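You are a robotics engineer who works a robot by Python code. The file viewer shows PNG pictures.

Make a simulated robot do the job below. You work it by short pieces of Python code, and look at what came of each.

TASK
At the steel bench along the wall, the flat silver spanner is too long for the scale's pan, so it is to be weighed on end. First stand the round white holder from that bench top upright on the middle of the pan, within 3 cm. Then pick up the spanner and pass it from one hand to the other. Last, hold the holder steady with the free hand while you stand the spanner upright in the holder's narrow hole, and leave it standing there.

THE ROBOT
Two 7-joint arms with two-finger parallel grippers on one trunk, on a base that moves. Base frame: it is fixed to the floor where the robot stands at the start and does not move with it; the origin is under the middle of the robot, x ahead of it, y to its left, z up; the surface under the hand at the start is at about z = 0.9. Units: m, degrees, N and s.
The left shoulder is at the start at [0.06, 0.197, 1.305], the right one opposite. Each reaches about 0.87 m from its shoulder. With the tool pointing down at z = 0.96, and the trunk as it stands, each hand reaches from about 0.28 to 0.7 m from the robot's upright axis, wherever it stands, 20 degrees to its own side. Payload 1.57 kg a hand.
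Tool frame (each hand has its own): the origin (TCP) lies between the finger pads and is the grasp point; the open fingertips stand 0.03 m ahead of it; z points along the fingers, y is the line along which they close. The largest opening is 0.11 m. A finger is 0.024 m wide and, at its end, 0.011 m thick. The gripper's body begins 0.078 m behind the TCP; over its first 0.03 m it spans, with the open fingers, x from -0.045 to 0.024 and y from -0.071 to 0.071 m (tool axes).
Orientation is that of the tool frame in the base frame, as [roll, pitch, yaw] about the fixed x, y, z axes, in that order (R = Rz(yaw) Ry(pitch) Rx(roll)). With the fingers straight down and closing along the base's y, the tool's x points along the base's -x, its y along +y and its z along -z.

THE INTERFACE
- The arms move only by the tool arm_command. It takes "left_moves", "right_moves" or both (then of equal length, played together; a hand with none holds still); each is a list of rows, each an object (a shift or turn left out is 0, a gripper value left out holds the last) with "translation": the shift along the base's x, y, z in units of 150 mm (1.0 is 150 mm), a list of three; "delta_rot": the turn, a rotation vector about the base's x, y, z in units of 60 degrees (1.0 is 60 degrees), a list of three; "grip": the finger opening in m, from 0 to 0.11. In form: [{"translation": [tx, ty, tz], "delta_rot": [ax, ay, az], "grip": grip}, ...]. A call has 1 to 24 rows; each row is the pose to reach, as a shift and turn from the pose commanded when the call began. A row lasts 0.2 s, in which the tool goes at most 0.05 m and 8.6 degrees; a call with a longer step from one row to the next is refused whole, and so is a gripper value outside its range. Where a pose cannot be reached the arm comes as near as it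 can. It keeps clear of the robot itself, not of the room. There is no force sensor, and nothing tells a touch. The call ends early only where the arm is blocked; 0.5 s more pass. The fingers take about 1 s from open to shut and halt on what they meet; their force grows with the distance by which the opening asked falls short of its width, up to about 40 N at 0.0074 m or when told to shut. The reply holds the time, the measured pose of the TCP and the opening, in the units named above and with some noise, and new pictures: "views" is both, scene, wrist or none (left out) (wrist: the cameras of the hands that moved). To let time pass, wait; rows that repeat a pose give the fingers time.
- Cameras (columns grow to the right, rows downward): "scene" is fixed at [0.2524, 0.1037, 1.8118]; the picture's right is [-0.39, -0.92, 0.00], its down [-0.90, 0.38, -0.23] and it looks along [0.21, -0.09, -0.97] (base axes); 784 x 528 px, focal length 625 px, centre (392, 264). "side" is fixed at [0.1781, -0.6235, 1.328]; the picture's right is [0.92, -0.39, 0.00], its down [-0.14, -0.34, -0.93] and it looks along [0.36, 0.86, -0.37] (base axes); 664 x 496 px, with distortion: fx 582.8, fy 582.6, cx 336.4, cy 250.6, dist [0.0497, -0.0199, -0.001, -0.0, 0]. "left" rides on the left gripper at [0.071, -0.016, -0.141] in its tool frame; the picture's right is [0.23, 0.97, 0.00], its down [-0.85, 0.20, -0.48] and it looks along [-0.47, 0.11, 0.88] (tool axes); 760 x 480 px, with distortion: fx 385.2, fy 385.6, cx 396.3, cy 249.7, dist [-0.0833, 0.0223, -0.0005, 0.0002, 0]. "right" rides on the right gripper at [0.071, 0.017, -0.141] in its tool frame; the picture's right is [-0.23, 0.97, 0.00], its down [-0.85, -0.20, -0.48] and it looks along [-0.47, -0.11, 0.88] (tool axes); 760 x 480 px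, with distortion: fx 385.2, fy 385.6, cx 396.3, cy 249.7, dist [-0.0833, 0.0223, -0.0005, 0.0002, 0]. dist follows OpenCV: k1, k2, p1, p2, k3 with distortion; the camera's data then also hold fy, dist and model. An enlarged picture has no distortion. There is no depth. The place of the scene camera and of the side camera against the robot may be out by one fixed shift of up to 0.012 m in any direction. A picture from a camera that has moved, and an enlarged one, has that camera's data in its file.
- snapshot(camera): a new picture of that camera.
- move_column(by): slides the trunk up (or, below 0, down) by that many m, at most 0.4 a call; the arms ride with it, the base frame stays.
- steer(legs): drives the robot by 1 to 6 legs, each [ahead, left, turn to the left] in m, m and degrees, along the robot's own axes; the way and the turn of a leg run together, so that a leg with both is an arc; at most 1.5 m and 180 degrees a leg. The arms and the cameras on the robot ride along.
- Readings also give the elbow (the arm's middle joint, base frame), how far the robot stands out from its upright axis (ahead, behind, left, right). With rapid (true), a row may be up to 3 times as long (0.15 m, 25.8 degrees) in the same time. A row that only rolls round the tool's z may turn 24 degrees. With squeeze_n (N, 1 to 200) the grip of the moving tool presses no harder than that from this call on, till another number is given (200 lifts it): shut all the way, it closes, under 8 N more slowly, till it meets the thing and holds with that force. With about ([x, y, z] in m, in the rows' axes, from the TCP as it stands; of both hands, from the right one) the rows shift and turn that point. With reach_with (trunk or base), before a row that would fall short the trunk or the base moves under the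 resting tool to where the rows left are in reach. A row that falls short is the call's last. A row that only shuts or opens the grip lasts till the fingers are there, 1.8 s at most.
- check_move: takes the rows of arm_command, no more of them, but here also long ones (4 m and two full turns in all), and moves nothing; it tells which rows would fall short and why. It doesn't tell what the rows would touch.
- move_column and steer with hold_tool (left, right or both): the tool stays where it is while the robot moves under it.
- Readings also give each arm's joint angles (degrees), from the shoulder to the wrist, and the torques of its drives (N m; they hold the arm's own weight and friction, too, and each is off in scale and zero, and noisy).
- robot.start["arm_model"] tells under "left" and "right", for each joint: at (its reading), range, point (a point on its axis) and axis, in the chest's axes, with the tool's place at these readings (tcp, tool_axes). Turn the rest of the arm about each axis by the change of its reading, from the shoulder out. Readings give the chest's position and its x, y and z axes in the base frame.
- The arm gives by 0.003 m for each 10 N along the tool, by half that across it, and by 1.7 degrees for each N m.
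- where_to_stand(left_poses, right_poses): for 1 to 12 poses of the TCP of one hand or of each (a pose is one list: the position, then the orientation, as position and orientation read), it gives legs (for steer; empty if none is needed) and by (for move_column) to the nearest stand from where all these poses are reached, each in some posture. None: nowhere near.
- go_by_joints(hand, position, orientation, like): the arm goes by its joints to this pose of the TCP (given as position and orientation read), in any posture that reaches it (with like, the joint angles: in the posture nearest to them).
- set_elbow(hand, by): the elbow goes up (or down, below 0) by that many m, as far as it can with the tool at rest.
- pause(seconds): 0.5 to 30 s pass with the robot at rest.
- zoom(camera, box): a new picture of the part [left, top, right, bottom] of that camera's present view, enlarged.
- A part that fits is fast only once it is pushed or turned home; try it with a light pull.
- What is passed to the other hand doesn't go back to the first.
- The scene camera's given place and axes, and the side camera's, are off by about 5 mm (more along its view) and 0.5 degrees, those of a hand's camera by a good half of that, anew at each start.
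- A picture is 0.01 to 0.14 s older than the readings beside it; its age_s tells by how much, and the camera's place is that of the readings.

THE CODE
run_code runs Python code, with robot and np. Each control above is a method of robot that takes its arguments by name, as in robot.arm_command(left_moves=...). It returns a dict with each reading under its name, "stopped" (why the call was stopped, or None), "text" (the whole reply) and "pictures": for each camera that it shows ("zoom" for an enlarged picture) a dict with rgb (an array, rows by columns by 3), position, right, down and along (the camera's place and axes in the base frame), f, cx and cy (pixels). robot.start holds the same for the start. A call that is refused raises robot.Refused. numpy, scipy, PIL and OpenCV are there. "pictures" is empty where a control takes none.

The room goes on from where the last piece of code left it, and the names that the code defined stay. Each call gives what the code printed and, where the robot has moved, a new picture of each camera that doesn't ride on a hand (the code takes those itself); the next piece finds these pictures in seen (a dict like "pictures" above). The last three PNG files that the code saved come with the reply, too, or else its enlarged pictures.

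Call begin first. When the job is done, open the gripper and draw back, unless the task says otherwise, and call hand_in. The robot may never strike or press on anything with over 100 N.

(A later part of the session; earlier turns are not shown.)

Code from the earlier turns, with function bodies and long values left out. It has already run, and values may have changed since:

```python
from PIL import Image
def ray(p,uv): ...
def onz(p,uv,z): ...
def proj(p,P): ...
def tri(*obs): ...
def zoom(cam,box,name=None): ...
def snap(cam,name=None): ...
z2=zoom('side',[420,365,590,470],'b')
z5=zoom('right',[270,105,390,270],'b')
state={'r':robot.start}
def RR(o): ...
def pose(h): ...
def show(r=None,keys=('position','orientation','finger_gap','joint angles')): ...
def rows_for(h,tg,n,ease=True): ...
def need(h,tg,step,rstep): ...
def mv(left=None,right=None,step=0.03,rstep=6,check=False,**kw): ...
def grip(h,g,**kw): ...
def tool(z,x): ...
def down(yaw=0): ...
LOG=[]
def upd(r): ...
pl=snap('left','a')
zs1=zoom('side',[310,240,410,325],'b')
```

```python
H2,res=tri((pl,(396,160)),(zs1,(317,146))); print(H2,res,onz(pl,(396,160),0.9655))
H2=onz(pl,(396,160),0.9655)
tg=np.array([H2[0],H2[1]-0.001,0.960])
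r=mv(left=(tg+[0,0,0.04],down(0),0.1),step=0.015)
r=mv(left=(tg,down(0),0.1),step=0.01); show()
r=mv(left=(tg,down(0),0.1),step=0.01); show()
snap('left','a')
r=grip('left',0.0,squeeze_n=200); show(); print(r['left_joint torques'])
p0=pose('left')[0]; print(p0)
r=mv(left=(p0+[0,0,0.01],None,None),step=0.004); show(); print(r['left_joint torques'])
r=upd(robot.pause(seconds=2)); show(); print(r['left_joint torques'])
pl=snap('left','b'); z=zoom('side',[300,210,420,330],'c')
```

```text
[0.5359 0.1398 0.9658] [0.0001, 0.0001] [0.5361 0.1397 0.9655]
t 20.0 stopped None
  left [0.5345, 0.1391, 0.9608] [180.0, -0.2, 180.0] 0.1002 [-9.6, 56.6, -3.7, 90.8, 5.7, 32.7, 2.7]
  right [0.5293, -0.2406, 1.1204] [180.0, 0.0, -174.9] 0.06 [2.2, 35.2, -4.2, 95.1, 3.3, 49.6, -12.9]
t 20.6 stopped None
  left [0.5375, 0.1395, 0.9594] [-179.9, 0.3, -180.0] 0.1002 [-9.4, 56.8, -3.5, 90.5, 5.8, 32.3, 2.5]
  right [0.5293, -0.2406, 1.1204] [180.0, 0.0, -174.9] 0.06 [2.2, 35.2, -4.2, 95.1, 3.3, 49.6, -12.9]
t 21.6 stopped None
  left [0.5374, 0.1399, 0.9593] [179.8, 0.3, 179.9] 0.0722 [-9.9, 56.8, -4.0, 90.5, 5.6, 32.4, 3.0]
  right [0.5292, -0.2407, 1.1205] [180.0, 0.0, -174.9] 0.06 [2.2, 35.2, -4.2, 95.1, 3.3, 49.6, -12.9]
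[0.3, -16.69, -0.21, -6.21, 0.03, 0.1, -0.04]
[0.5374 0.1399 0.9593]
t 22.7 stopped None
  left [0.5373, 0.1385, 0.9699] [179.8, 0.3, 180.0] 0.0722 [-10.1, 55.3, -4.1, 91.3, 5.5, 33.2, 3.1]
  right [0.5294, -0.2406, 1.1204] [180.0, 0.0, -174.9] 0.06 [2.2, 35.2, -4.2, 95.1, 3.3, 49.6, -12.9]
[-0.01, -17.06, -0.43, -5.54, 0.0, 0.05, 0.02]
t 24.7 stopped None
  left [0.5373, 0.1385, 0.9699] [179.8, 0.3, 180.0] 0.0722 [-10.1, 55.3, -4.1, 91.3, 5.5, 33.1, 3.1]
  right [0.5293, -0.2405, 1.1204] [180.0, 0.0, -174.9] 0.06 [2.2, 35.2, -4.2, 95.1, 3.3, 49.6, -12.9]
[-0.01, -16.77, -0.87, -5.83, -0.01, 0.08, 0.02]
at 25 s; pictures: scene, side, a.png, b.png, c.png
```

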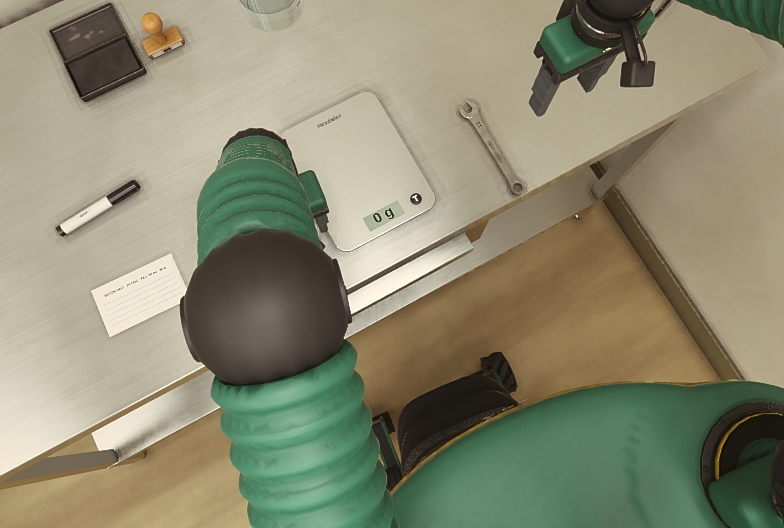

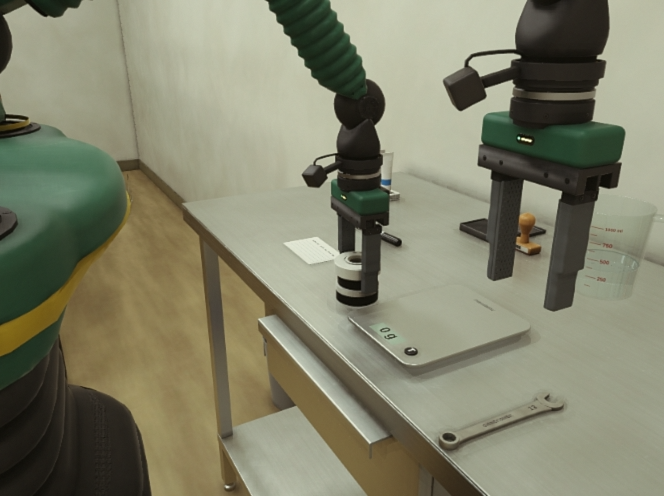

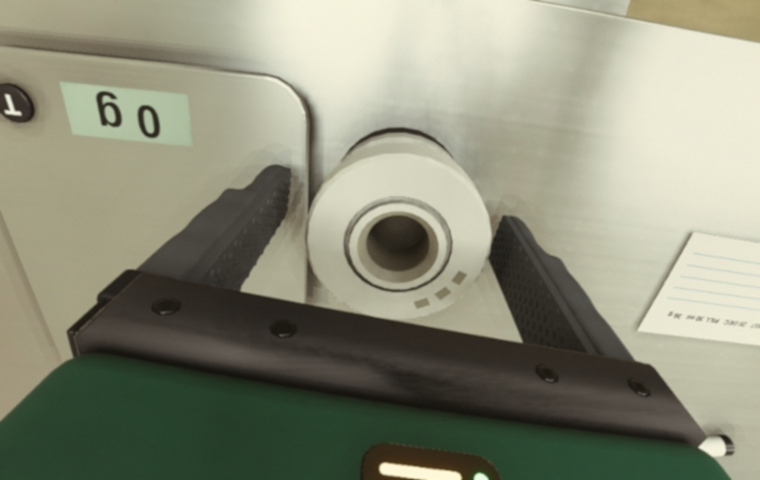

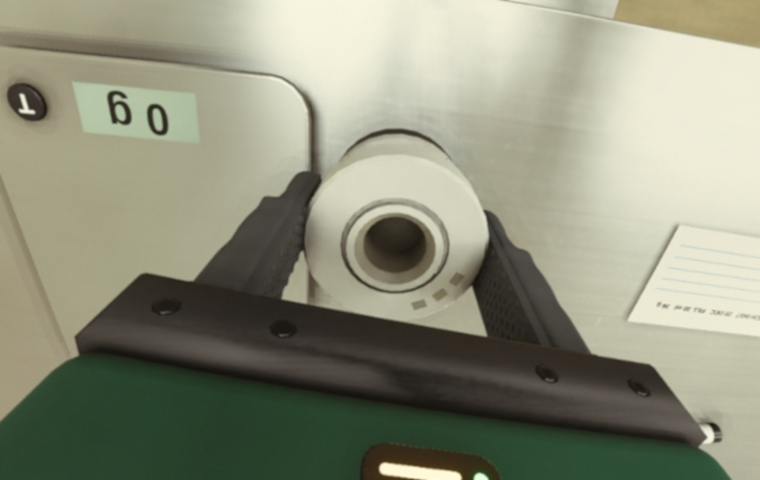

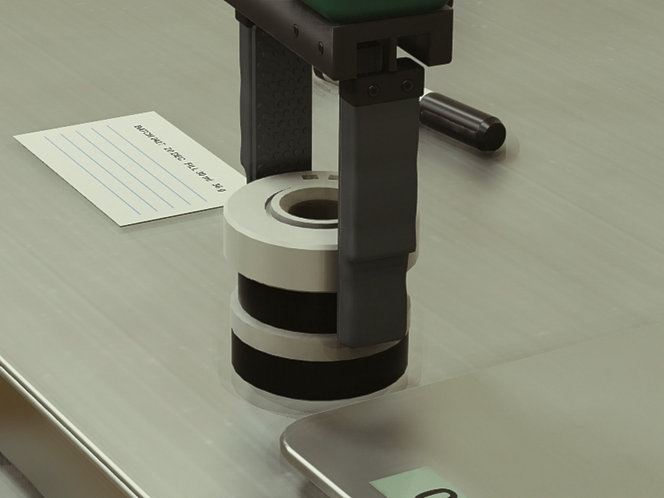

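```python
r=mv(left=([0.5373,0.1385,0.992],down(0),None),step=0.006); show()
for tg in ([0.560,0.100,0.992],[0.586,0.056,0.992],[0.612,0.013,0.992]):
    if state['r']['left_finger_gap']<0.069: print('LOST'); break
    r=mv(left=(tg,down(0),None),step=0.009); print(r['left_position'],r['left_finger_gap'])
pl=snap('left','a'); z=zoom('side',[335,230,545,390],'c')
```

```text
t 25.8 stopped None
  left [0.5367, 0.1388, 0.9895] [-179.8, 0.0, 180.0] 0.0722 [-9.7, 52.4, -3.9, 92.1, 5.5, 35.5, 2.8]
  right [0.5293, -0.2406, 1.1204] [180.0, 0.0, -174.9] 0.06 [2.2, 35.2, -4.2, 95.1, 3.3, 49.6, -12.9]
[0.561, 0.1018, 0.994] 0.0722
[0.5842, 0.0537, 0.9919] 0.0722
[0.6139, 0.0126, 0.9908] 0.0722
at 31 s; pictures: scene, side, a.png, c.png
```

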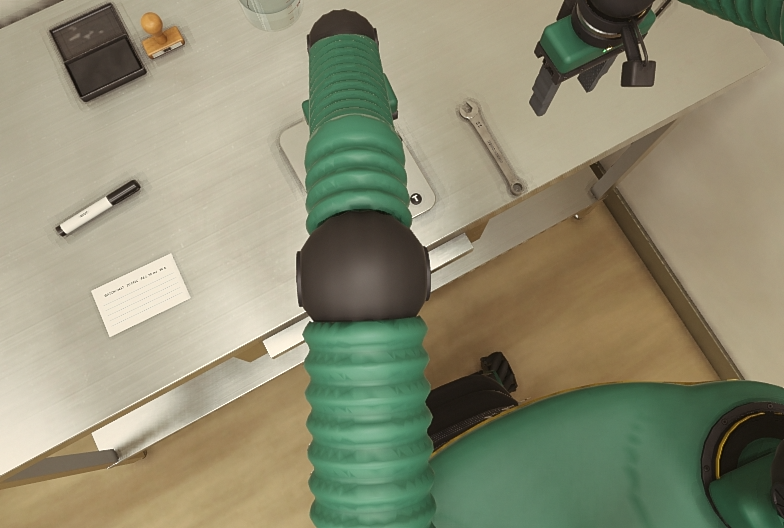

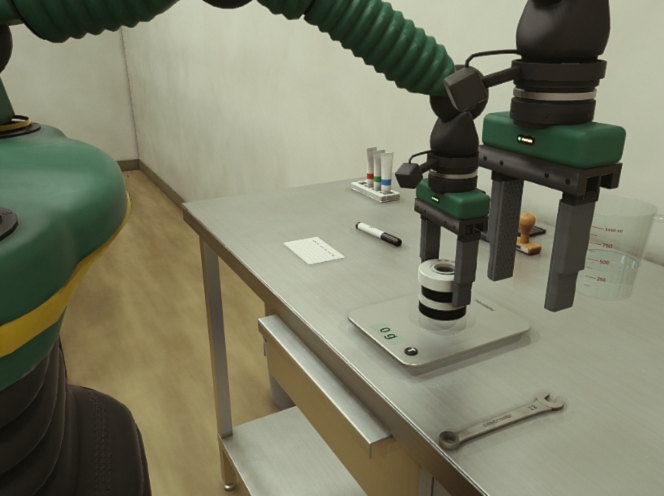

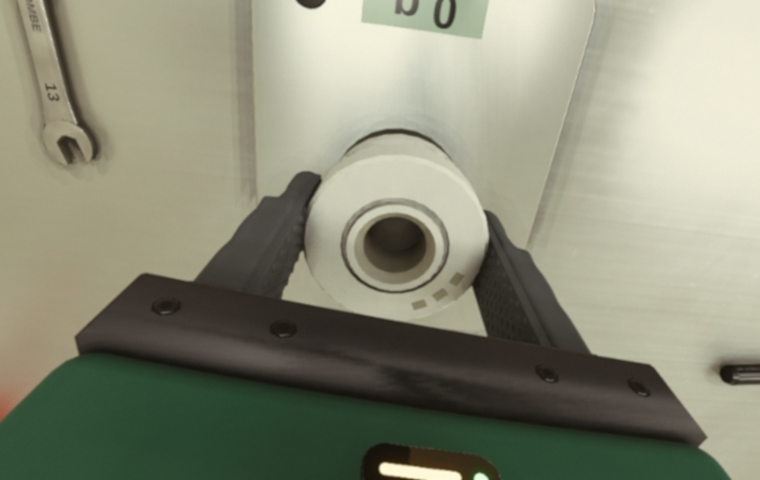

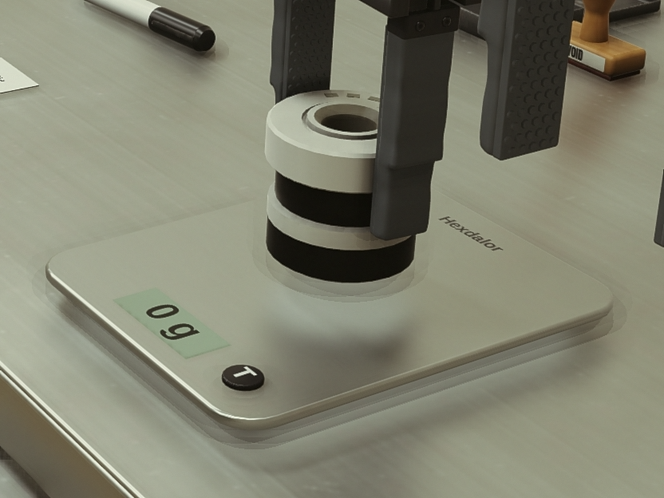

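```python
def rel(h,d=(0,0,0),rv=(0,0,0),n=None,g=None,step=0.004,**kw):
    d=np.array(d,float);rv=np.array(rv,float)
    n=n or min(24,max(1,int(np.ceil(np.linalg.norm(d)/step)),int(np.ceil(np.linalg.norm(rv)/3))))
    rows=[{'translation':(d*i/n/0.15).tolist(),'delta_rot':(rv*i/n/60).tolist(),**({'grip':g} if g is not None else {})} for i in range(1,n+1)]
    return upd(robot.arm_command(**{h+'_moves':rows},**kw))
ims=[]
for dz in (-0.006,-0.003,-0.002):
    r=rel('left',(0,0,dz),step=0.002); print(r['left_position'],r['left_finger_gap'],r['left_joint torques'])
    ims.append(zoom('side',[365,255,485,365])['rgb'])
Image.fromarray(np.hstack(ims)).save('a.png')
```

```text
[0.6133, 0.0122, 0.9855] 0.0722 [0.0, -19.98, -0.68, -7.93, 0.01, 0.05, 0.01]
[0.6138, 0.0122, 0.9825] 0.0722 [-0.1, -19.5, -0.78, -7.03, -0.1, -0.01, -0.01]
[0.6128, 0.0128, 0.9803] 0.0722 [-0.13, -20.55, -0.87, -6.68, 0.02, -0.06, 0.01]
at 33 s; pictures: scene, side, a.png
```

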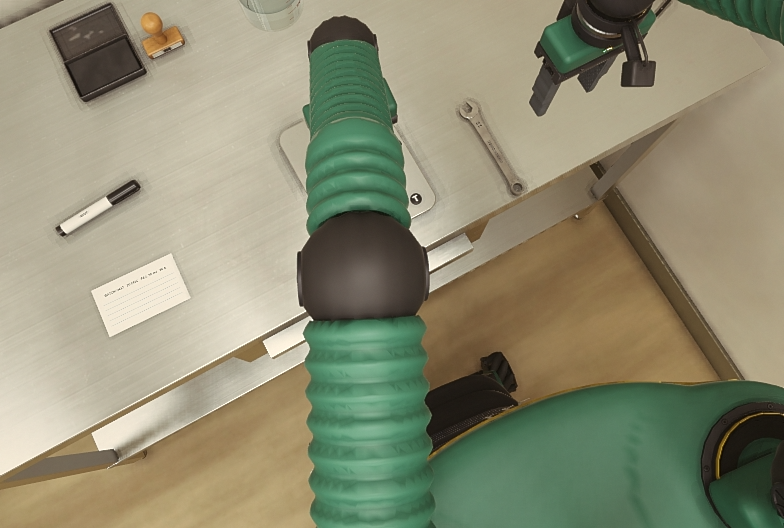

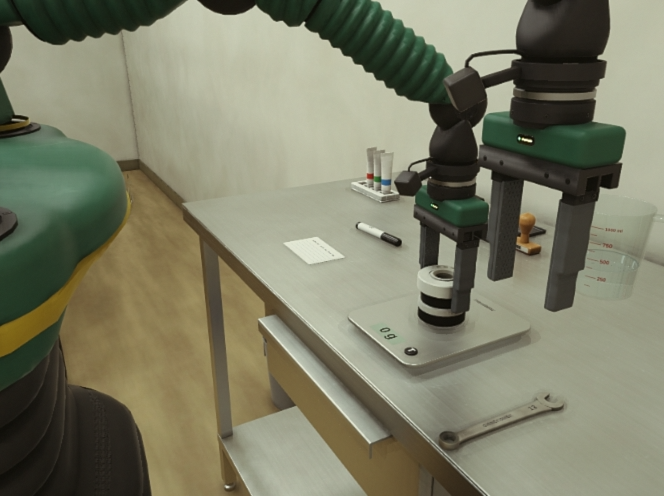

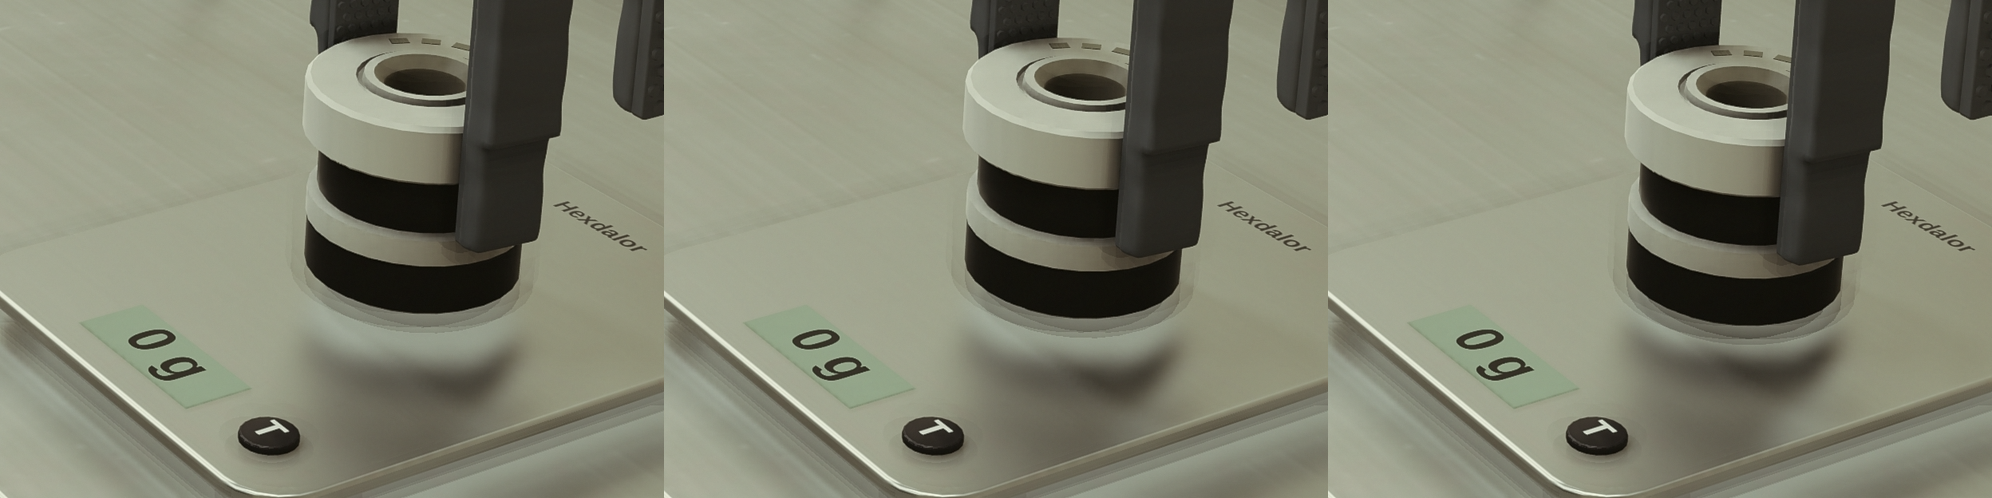

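```python
ims=[]
for dz in (-0.001,-0.001):
    r=rel('left',(0,0,dz),step=0.002); print(r['left_position'],r['left_finger_gap'],r['left_joint torques'])
    ims.append(zoom('side',[365,255,485,365])['rgb'])
Image.fromarray(np.hstack(ims)).save('a.png')
```

```text
[0.613, 0.0133, 0.9794] 0.0722 [0.07, -20.0, -0.78, -7.5, 0.01, -0.01, 0.0]
[0.6133, 0.0142, 0.9791] 0.0722 [-0.24, -19.84, -0.66, -7.47, -0.02, 0.0, -0.06]
at 35 s; pictures: scene, side, a.png
```

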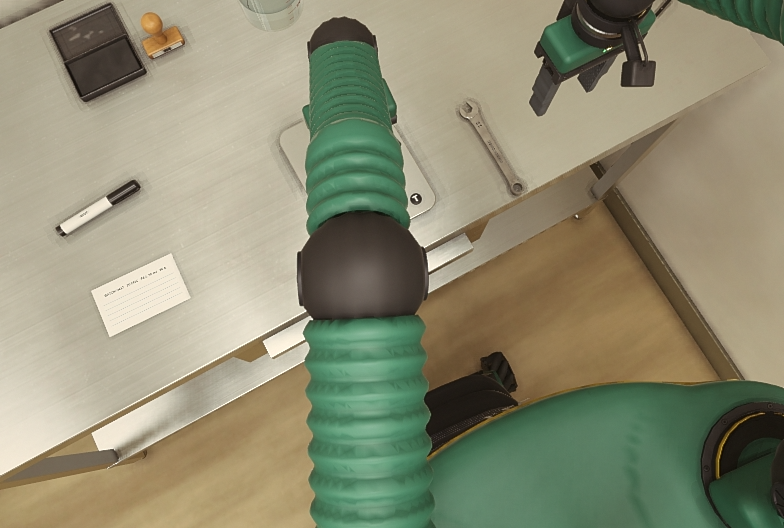

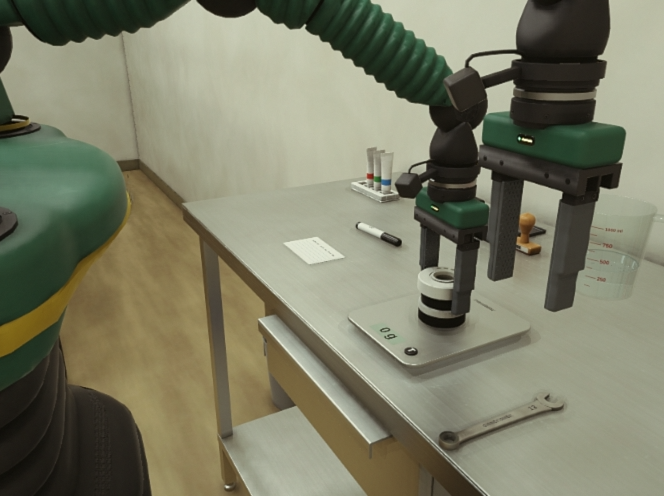

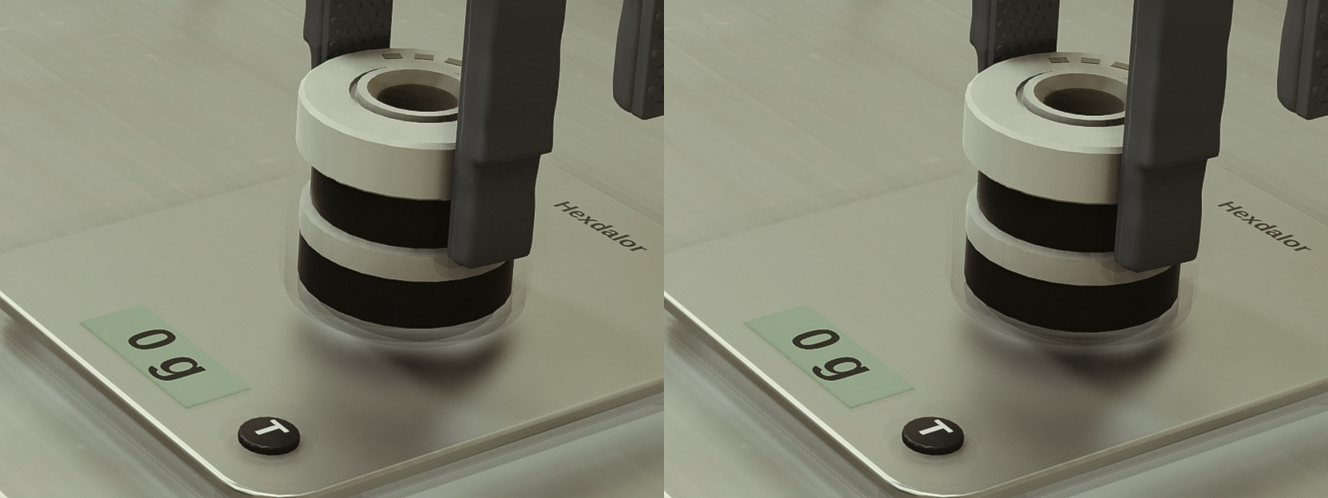

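```python
ims=[]
for dz in (-0.001,-0.001):
    r=rel('left',(0,0,dz),step=0.002); print(r['left_position'],r['left_finger_gap'],r['left_joint torques'])
    ims.append(zoom('side',[365,255,485,365])['rgb'])
Image.fromarray(np.hstack(ims)).save('a.png')
```

```text
[0.613, 0.0141, 0.9791] 0.0722 [0.02, -19.67, -0.37, -7.69, -0.01, -0.05, 0.1]
[0.6138, 0.0141, 0.9767] 0.0722 [0.46, -19.32, -0.58, -7.63, -0.04, 0.01, 0.06]
at 35 s; pictures: scene, side, a.png
```

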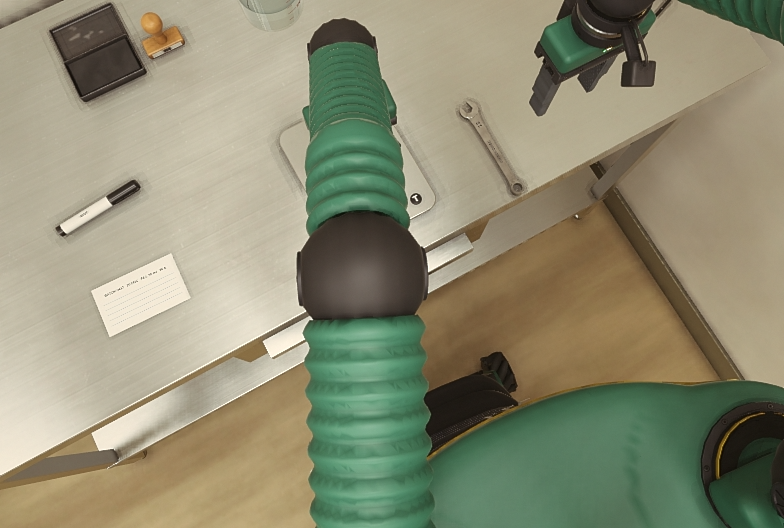

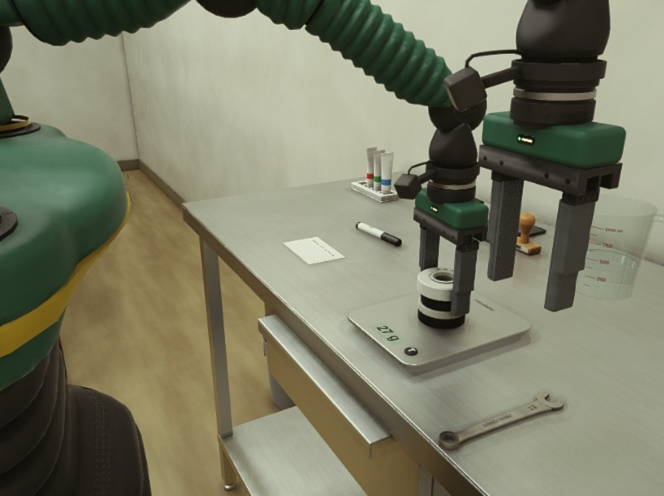

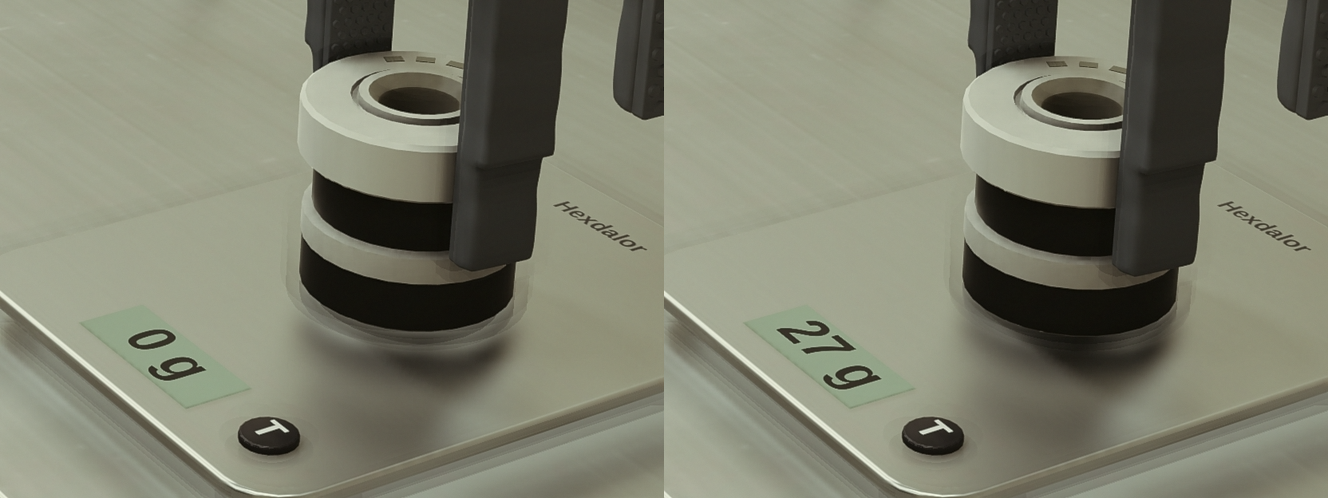

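```python
r=rel('left',(0,0,-0.0005))
r=grip('left',0.105); show()
r=mv(left=([0.613,0.014,1.05],down(0),None),step=0.012); show()
pl=snap('left','a'); zl=zoom('left',[310,110,490,280],'b'); zs1=zoom('side',[365,255,485,365],'c')
```

```text
t 36.7 stopped None
  left [0.6132, 0.0136, 0.9773] [179.5, 0.4, -179.9] 0.1053 [-20.9, 71.1, -5.0, 54.4, 5.3, 54.4, 16.2]
  right [0.5289, -0.2418, 1.1198] [180.0, 0.0, -174.9] 0.06 [2.2, 35.2, -4.2, 95.1, 3.3, 49.6, -12.9]
t 38.4 stopped None
  left [0.6117, 0.0144, 1.0491] [179.9, -0.1, 180.0] 0.1053 [-20.7, 62.9, -5.0, 56.5, 5.1, 60.8, 15.9]
  right [0.5289, -0.2417, 1.1198] [180.0, 0.0, -174.9] 0.06 [2.2, 35.2, -4.2, 95.1, 3.3, 49.6, -12.9]
at 38 s; pictures: scene, side, a.png, b.png, c.png
```

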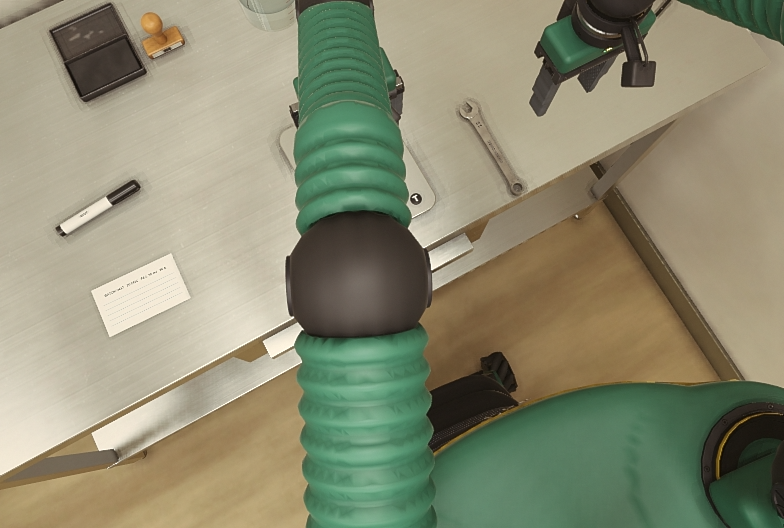

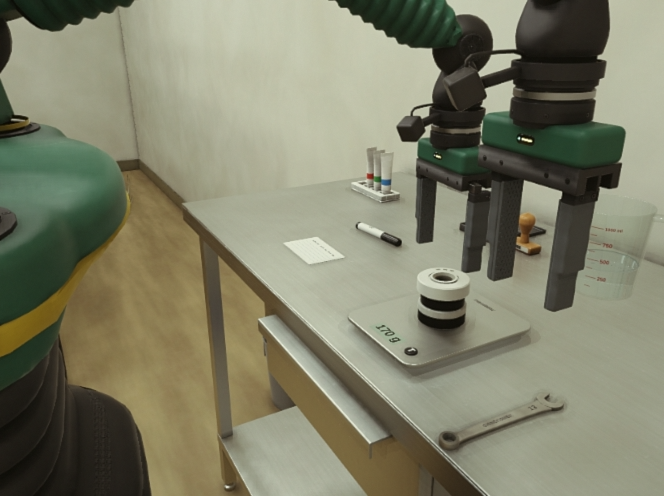

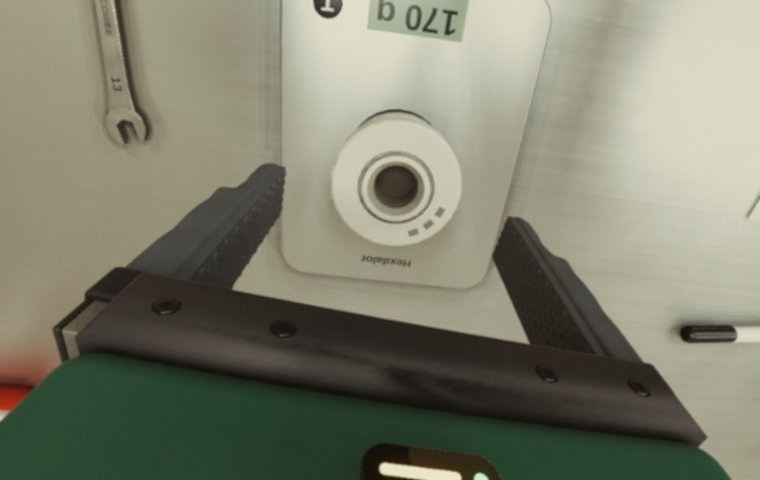

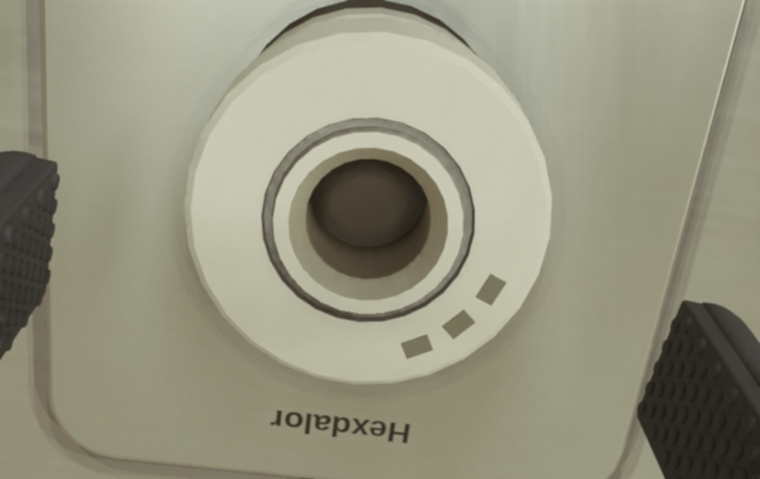

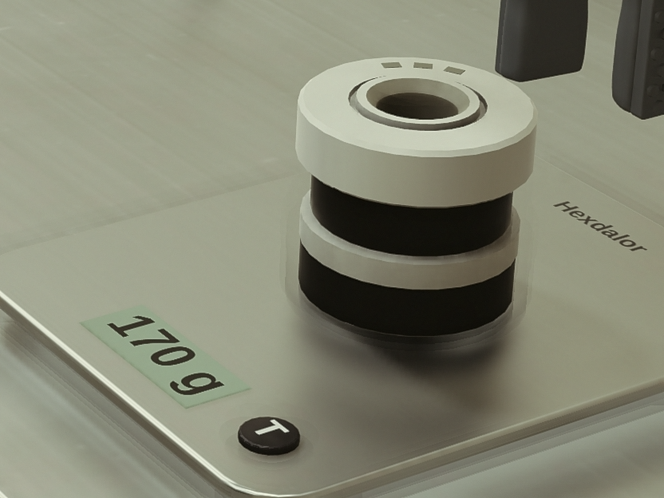

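```python
H3,res=tri((zl,(368,222)),(zs1,(417,97))); print(H3,res)
r=mv(left=([0.58,0.03,1.13],down(0),None),step=0.03)
r=mv(left=([0.52,0.24,1.18],down(0),0.06),right=([0.555,-0.194,1.0],down(5),0.05),step=0.025); show()
pr=snap('right','a'); zr=zoom('right',[290,40,500,290],'b'); zsc=zoom('scene',[270,80,450,260],'c')
```

```text
[0.6114 0.0132 0.9854] [0.0003, 0.0003]
t 42.5 stopped None
  left [0.5213, 0.2367, 1.18] [-179.9, 0.1, 179.6] 0.0598 [-1.9, 28.6, -9.3, 94.3, 5.4, 57.2, -9.5]
  right [0.5538, -0.1934, 1.0028] [180.0, -0.1, -174.9] 0.0499 [-2.5, 52.7, -3.1, 88.3, 4.1, 39.0, -7.6]
at 43 s; pictures: scene, side, a.png, b.png, c.png
```

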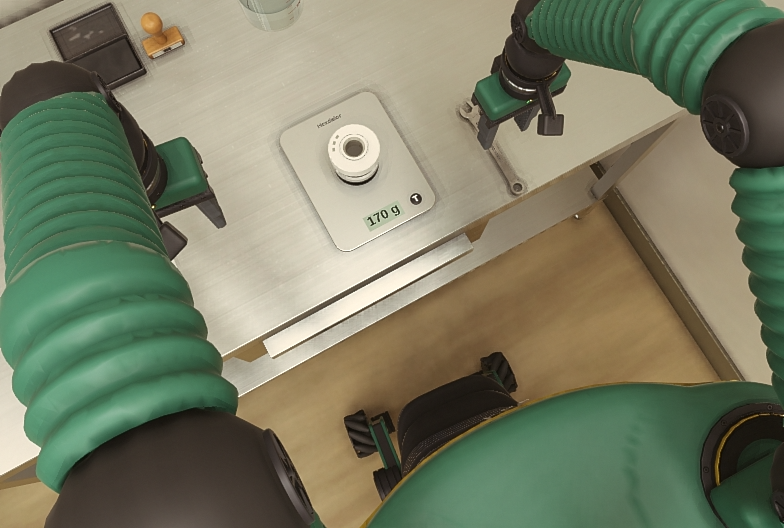

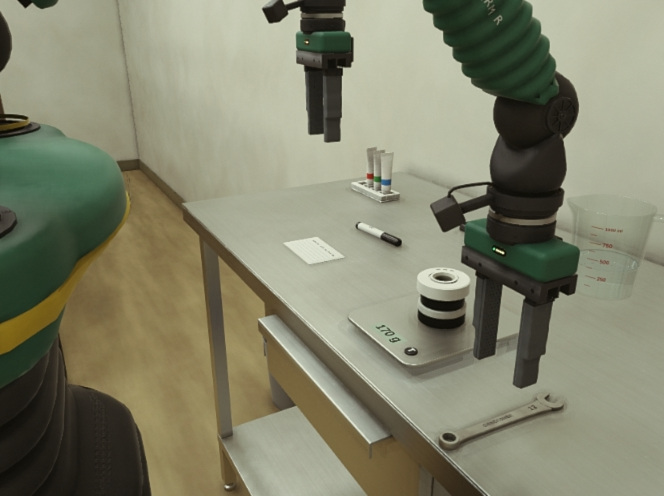

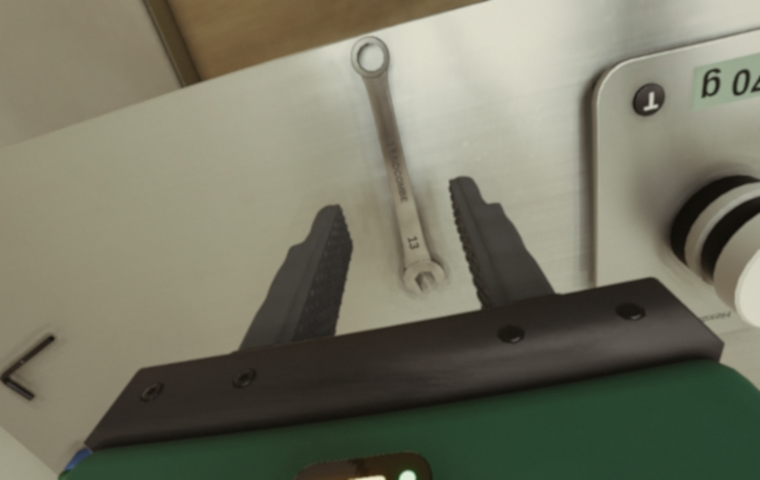

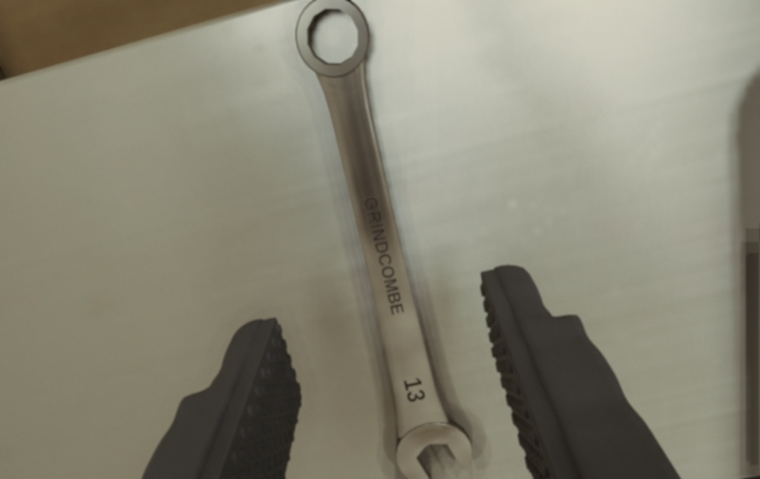

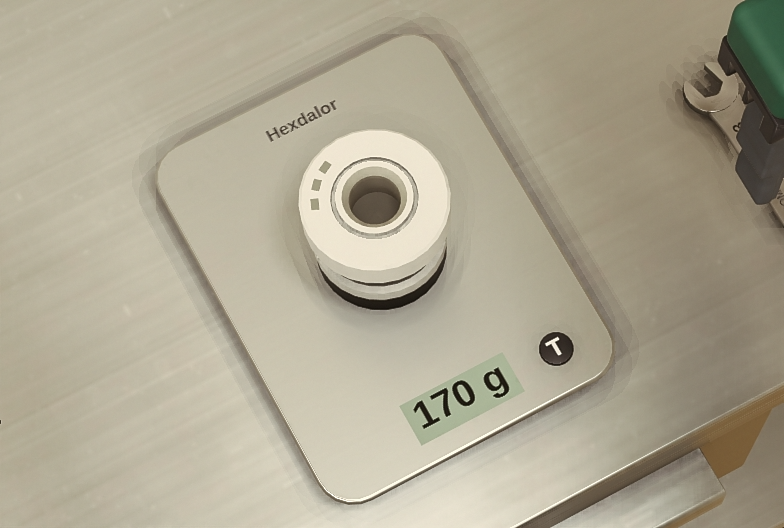

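```python
a=tri((zr,(332,37)),(z2,(114,327)));b=tri((zr,(414,390)),(z2,(440,210)))
print(a,b)
print(tri((zr,(332,37)),(z5,(297,73))),tri((zr,(414,390)),(z5,(416,348))))
A=onz(zr,(332,37),0.908);B=onz(zr,(414,390),0.9055);print(A,B,np.degrees(np.arctan2(*(B-A)[[1,0]])))
print('ring w',np.linalg.norm(onz(zr,(296,37),0.908)-onz(zr,(369,37),0.908)))
for v,u0,u1 in ((140,336,375),(220,359,394),(300,377,412),(390,391,437)):
    p,q=onz(zr,(u0,v),0.9055),onz(zr,(u1,v-7),0.9055);print((p+q)/2,np.linalg.norm(p-q))
# hand-over: right hand level, pointing ahead-left, tool x down
def level(yaw,tilt=0,camup=False):
    y=np.radians(yaw);t=np.radians(tilt)
    z=[np.cos(y)*np.cos(t),np.sin(y)*np.cos(t),-np.sin(t)]
    return tool(z,[0,0,1] if camup else [0,0,-1])
def pl_(p,R): return list(map(float,p))+list(map(float,R.as_euler('xyz',degrees=True)))
for yaw in (45,60,90):
    R=level(yaw); sp=np.array([0.52,0.0,1.08]); p=sp-0.027*R.apply([0,0,1])
    print(yaw); mv(right=(p,R,None),check=True)
for yaw in (45,60,75,90):
  for camup in (False,True):
    R=level(yaw,30,camup); p=np.array([0.611,0.013,0.965])-0.008*R.apply([0,0,1])
    print('hold',yaw,camup); mv(right=(p,R,None),check=True)
```

```text
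(array([ 0.4882, -0.1986,  0.9057]), [0.0008, 0.0008]) (array([ 0.6093, -0.1885,  0.9019]), [0.0007, 0.0007])
(array([ 0.487 , -0.1982,  0.9086]), [0.0006, 0.0006]) (array([ 0.6049, -0.1881,  0.9089]), [0.0, 0.0])
[ 0.4875 -0.198   0.908 ] [ 0.6067 -0.1882  0.9055] 4.7140084455868925
ring w 0.02114581884975448
[ 0.5158 -0.1957  0.9055] 0.01234464684331955
[ 0.5413 -0.1928  0.9055] 0.011702765260361564
[ 0.5695 -0.1905  0.9055] 0.012356608268243231
[ 0.6052 -0.188   0.9055] 0.017175921450424583
45
every row is in reach
60
every row is in reach
90
every row is in reach
hold 45 False
every row is in reach
hold 45 True
every row is in reach
hold 60 False
every row is in reach
hold 60 True
every row is in reach
hold 75 False
every row is in reach
hold 75 True
every row is in reach
hold 90 False
every row is in reach
hold 90 True
every row is in reach
at 43 s; pictures: scene, side
```

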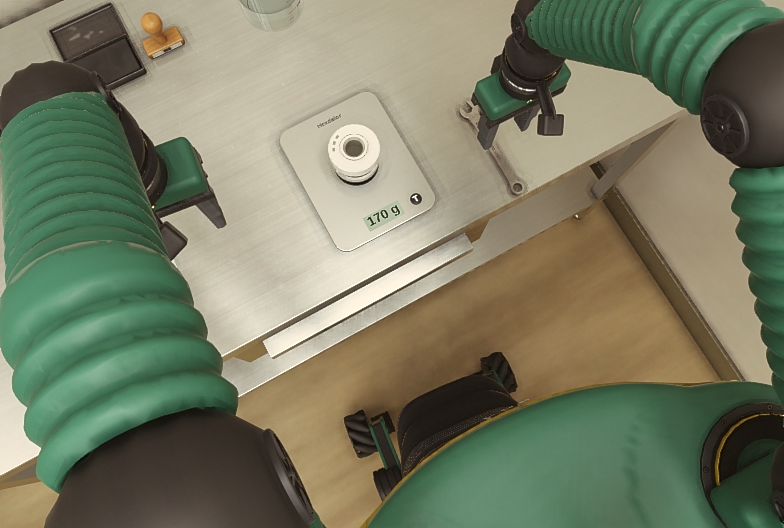

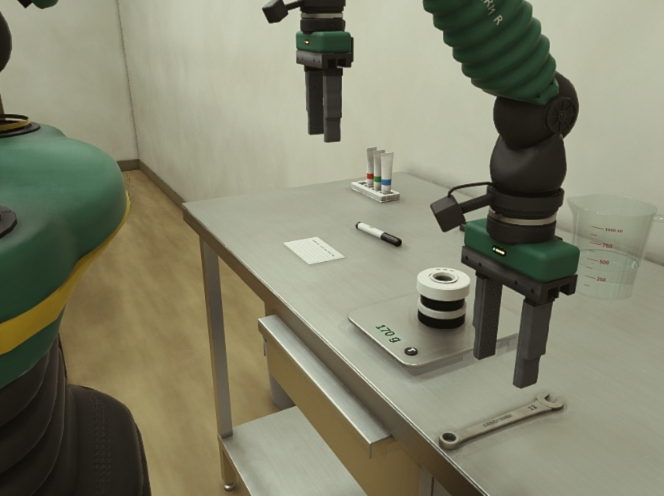

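```python
r=mv(right=([0.560,-0.1915,0.941],down(4.8),0.035),step=0.012); show(); print(r['right_joint torques'])
pr=snap('right','a'); z=zoom('side',[450,360,570,450],'b')
```

```text
t 44.2 stopped None
  left [0.5216, 0.2369, 1.1797] [-179.9, 0.1, 179.6] 0.0598 [-1.9, 28.6, -9.3, 94.3, 5.4, 57.2, -9.6]
  right [0.5601, -0.191, 0.939] [-180.0, 0.1, -175.5] 0.0352 [-2.7, 62.2, -2.9, 83.1, 4.4, 34.5, -6.8]
[0.25, -17.54, -0.46, -4.08, 0.01, 0.02, -0.04]
at 44 s; pictures: scene, side, a.png, b.png
```

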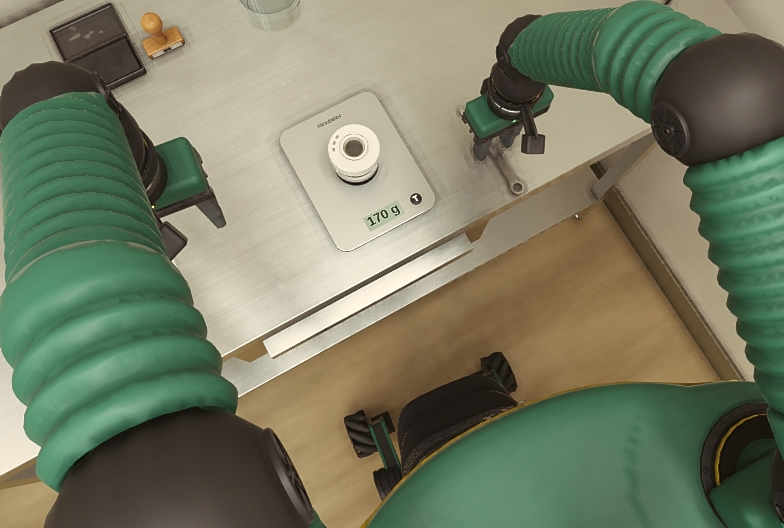

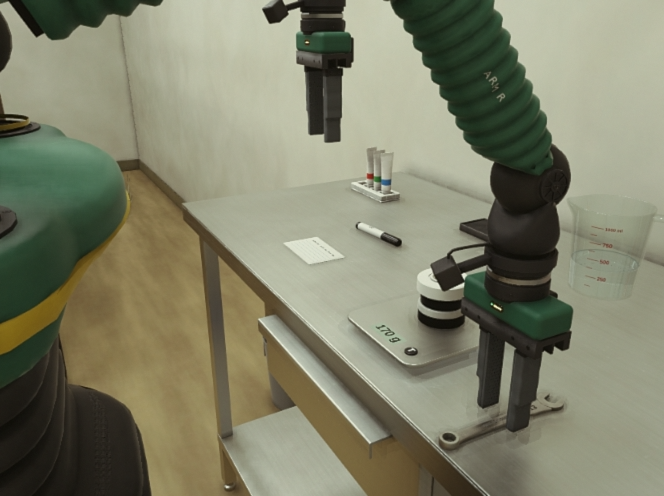

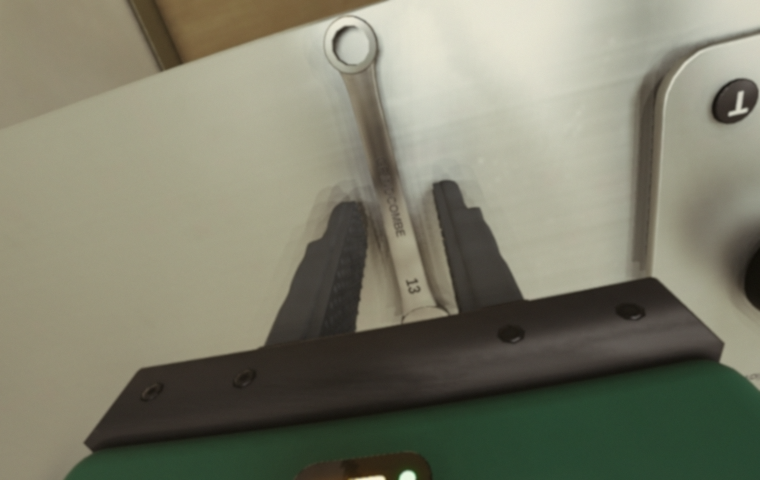

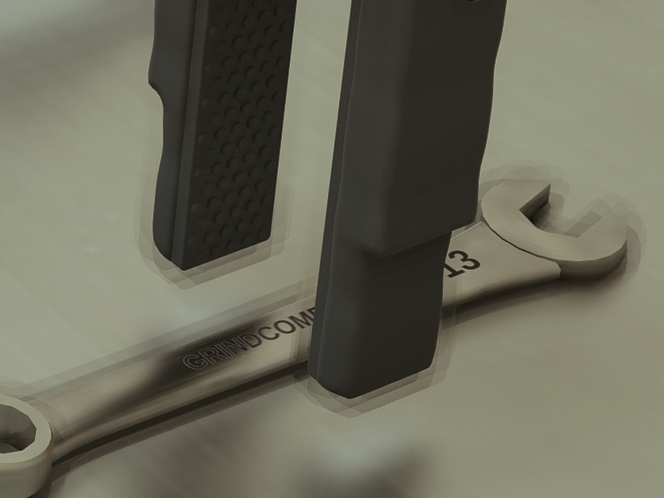

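```python
print(onz(pr,(351,44),0.908),onz(pr,(391,205),0.9055),onz(pr,(413,286),0.9055))
ims=[]
for d in ((0,-0.001,-0.004),(0,0,-0.002),(0,0,-0.0015),(0,0,-0.0015)):
    r=rel('right',d,step=0.002); print(r['right_position'],r['right_joint torques'])
    ims.append(zoom('side',[470,380,560,450])['rgb'])
Image.fromarray(np.vstack([np.hstack(ims[:2]),np.hstack(ims[2:])])).save('a.png')
```

```text
[ 0.4871 -0.1989  0.908 ] [ 0.5591 -0.194   0.9055] [ 0.6075 -0.1895  0.9055]
[0.5587, -0.191, 0.9368] [0.51, -17.05, -0.52, -4.34, 0.04, -0.02, -0.05]
[0.5599, -0.193, 0.9339] [0.23, -16.8, -0.4, -4.32, 0.03, 0.11, 0.02]
[0.5605, -0.1929, 0.932] [0.3, -17.65, -0.64, -4.49, 0.04, 0.12, 0.04]
[0.5597, -0.1923, 0.9303] [0.47, -16.96, -0.51, -4.42, 0.03, -0.05, 0.01]
at 47 s; pictures: scene, side, a.png
```

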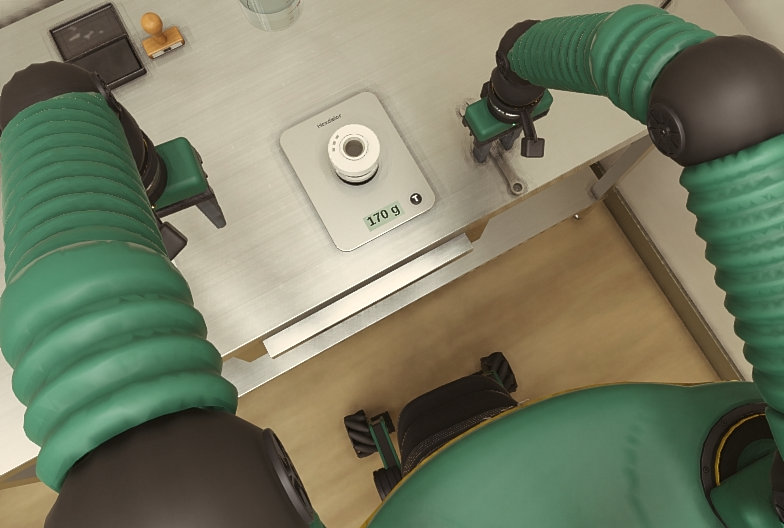

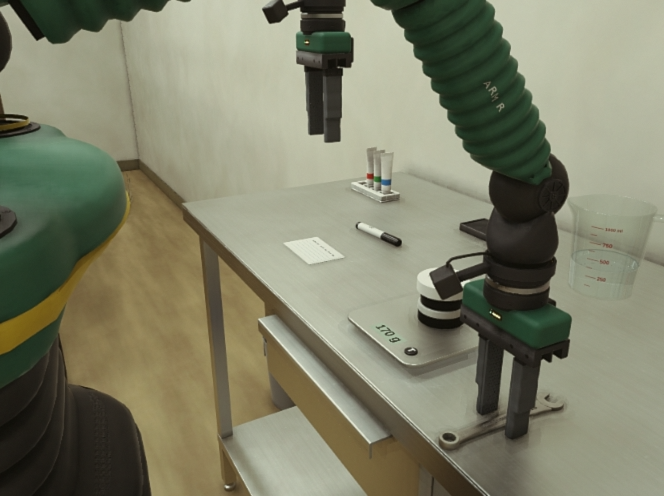

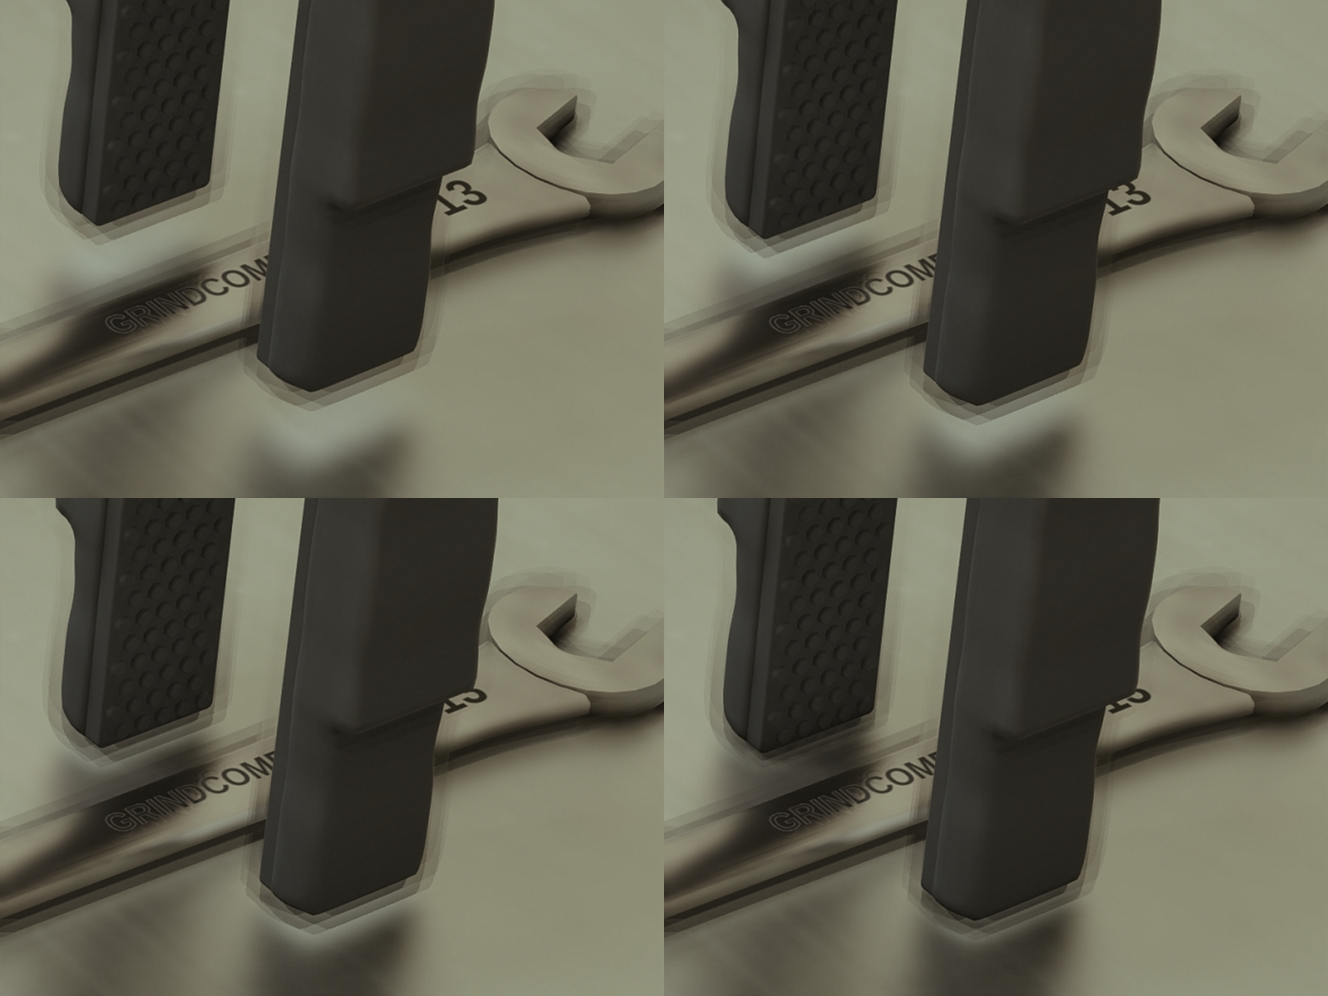

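```python
ims=[]
for d in ((0,-0.0005,-0.001),):
    r=rel('right',d,step=0.002); print(r['right_position'],r['right_joint torques'])
    ims.append(zoom('side',[470,380,560,450])['rgb'])
Image.fromarray(np.hstack(ims)).save('a.png')
```

```text
[0.56, -0.1935, 0.9299] [0.8, -15.65, -0.22, -4.31, 0.07, -0.15, -0.05]
at 47 s; pictures: scene, side, a.png
```

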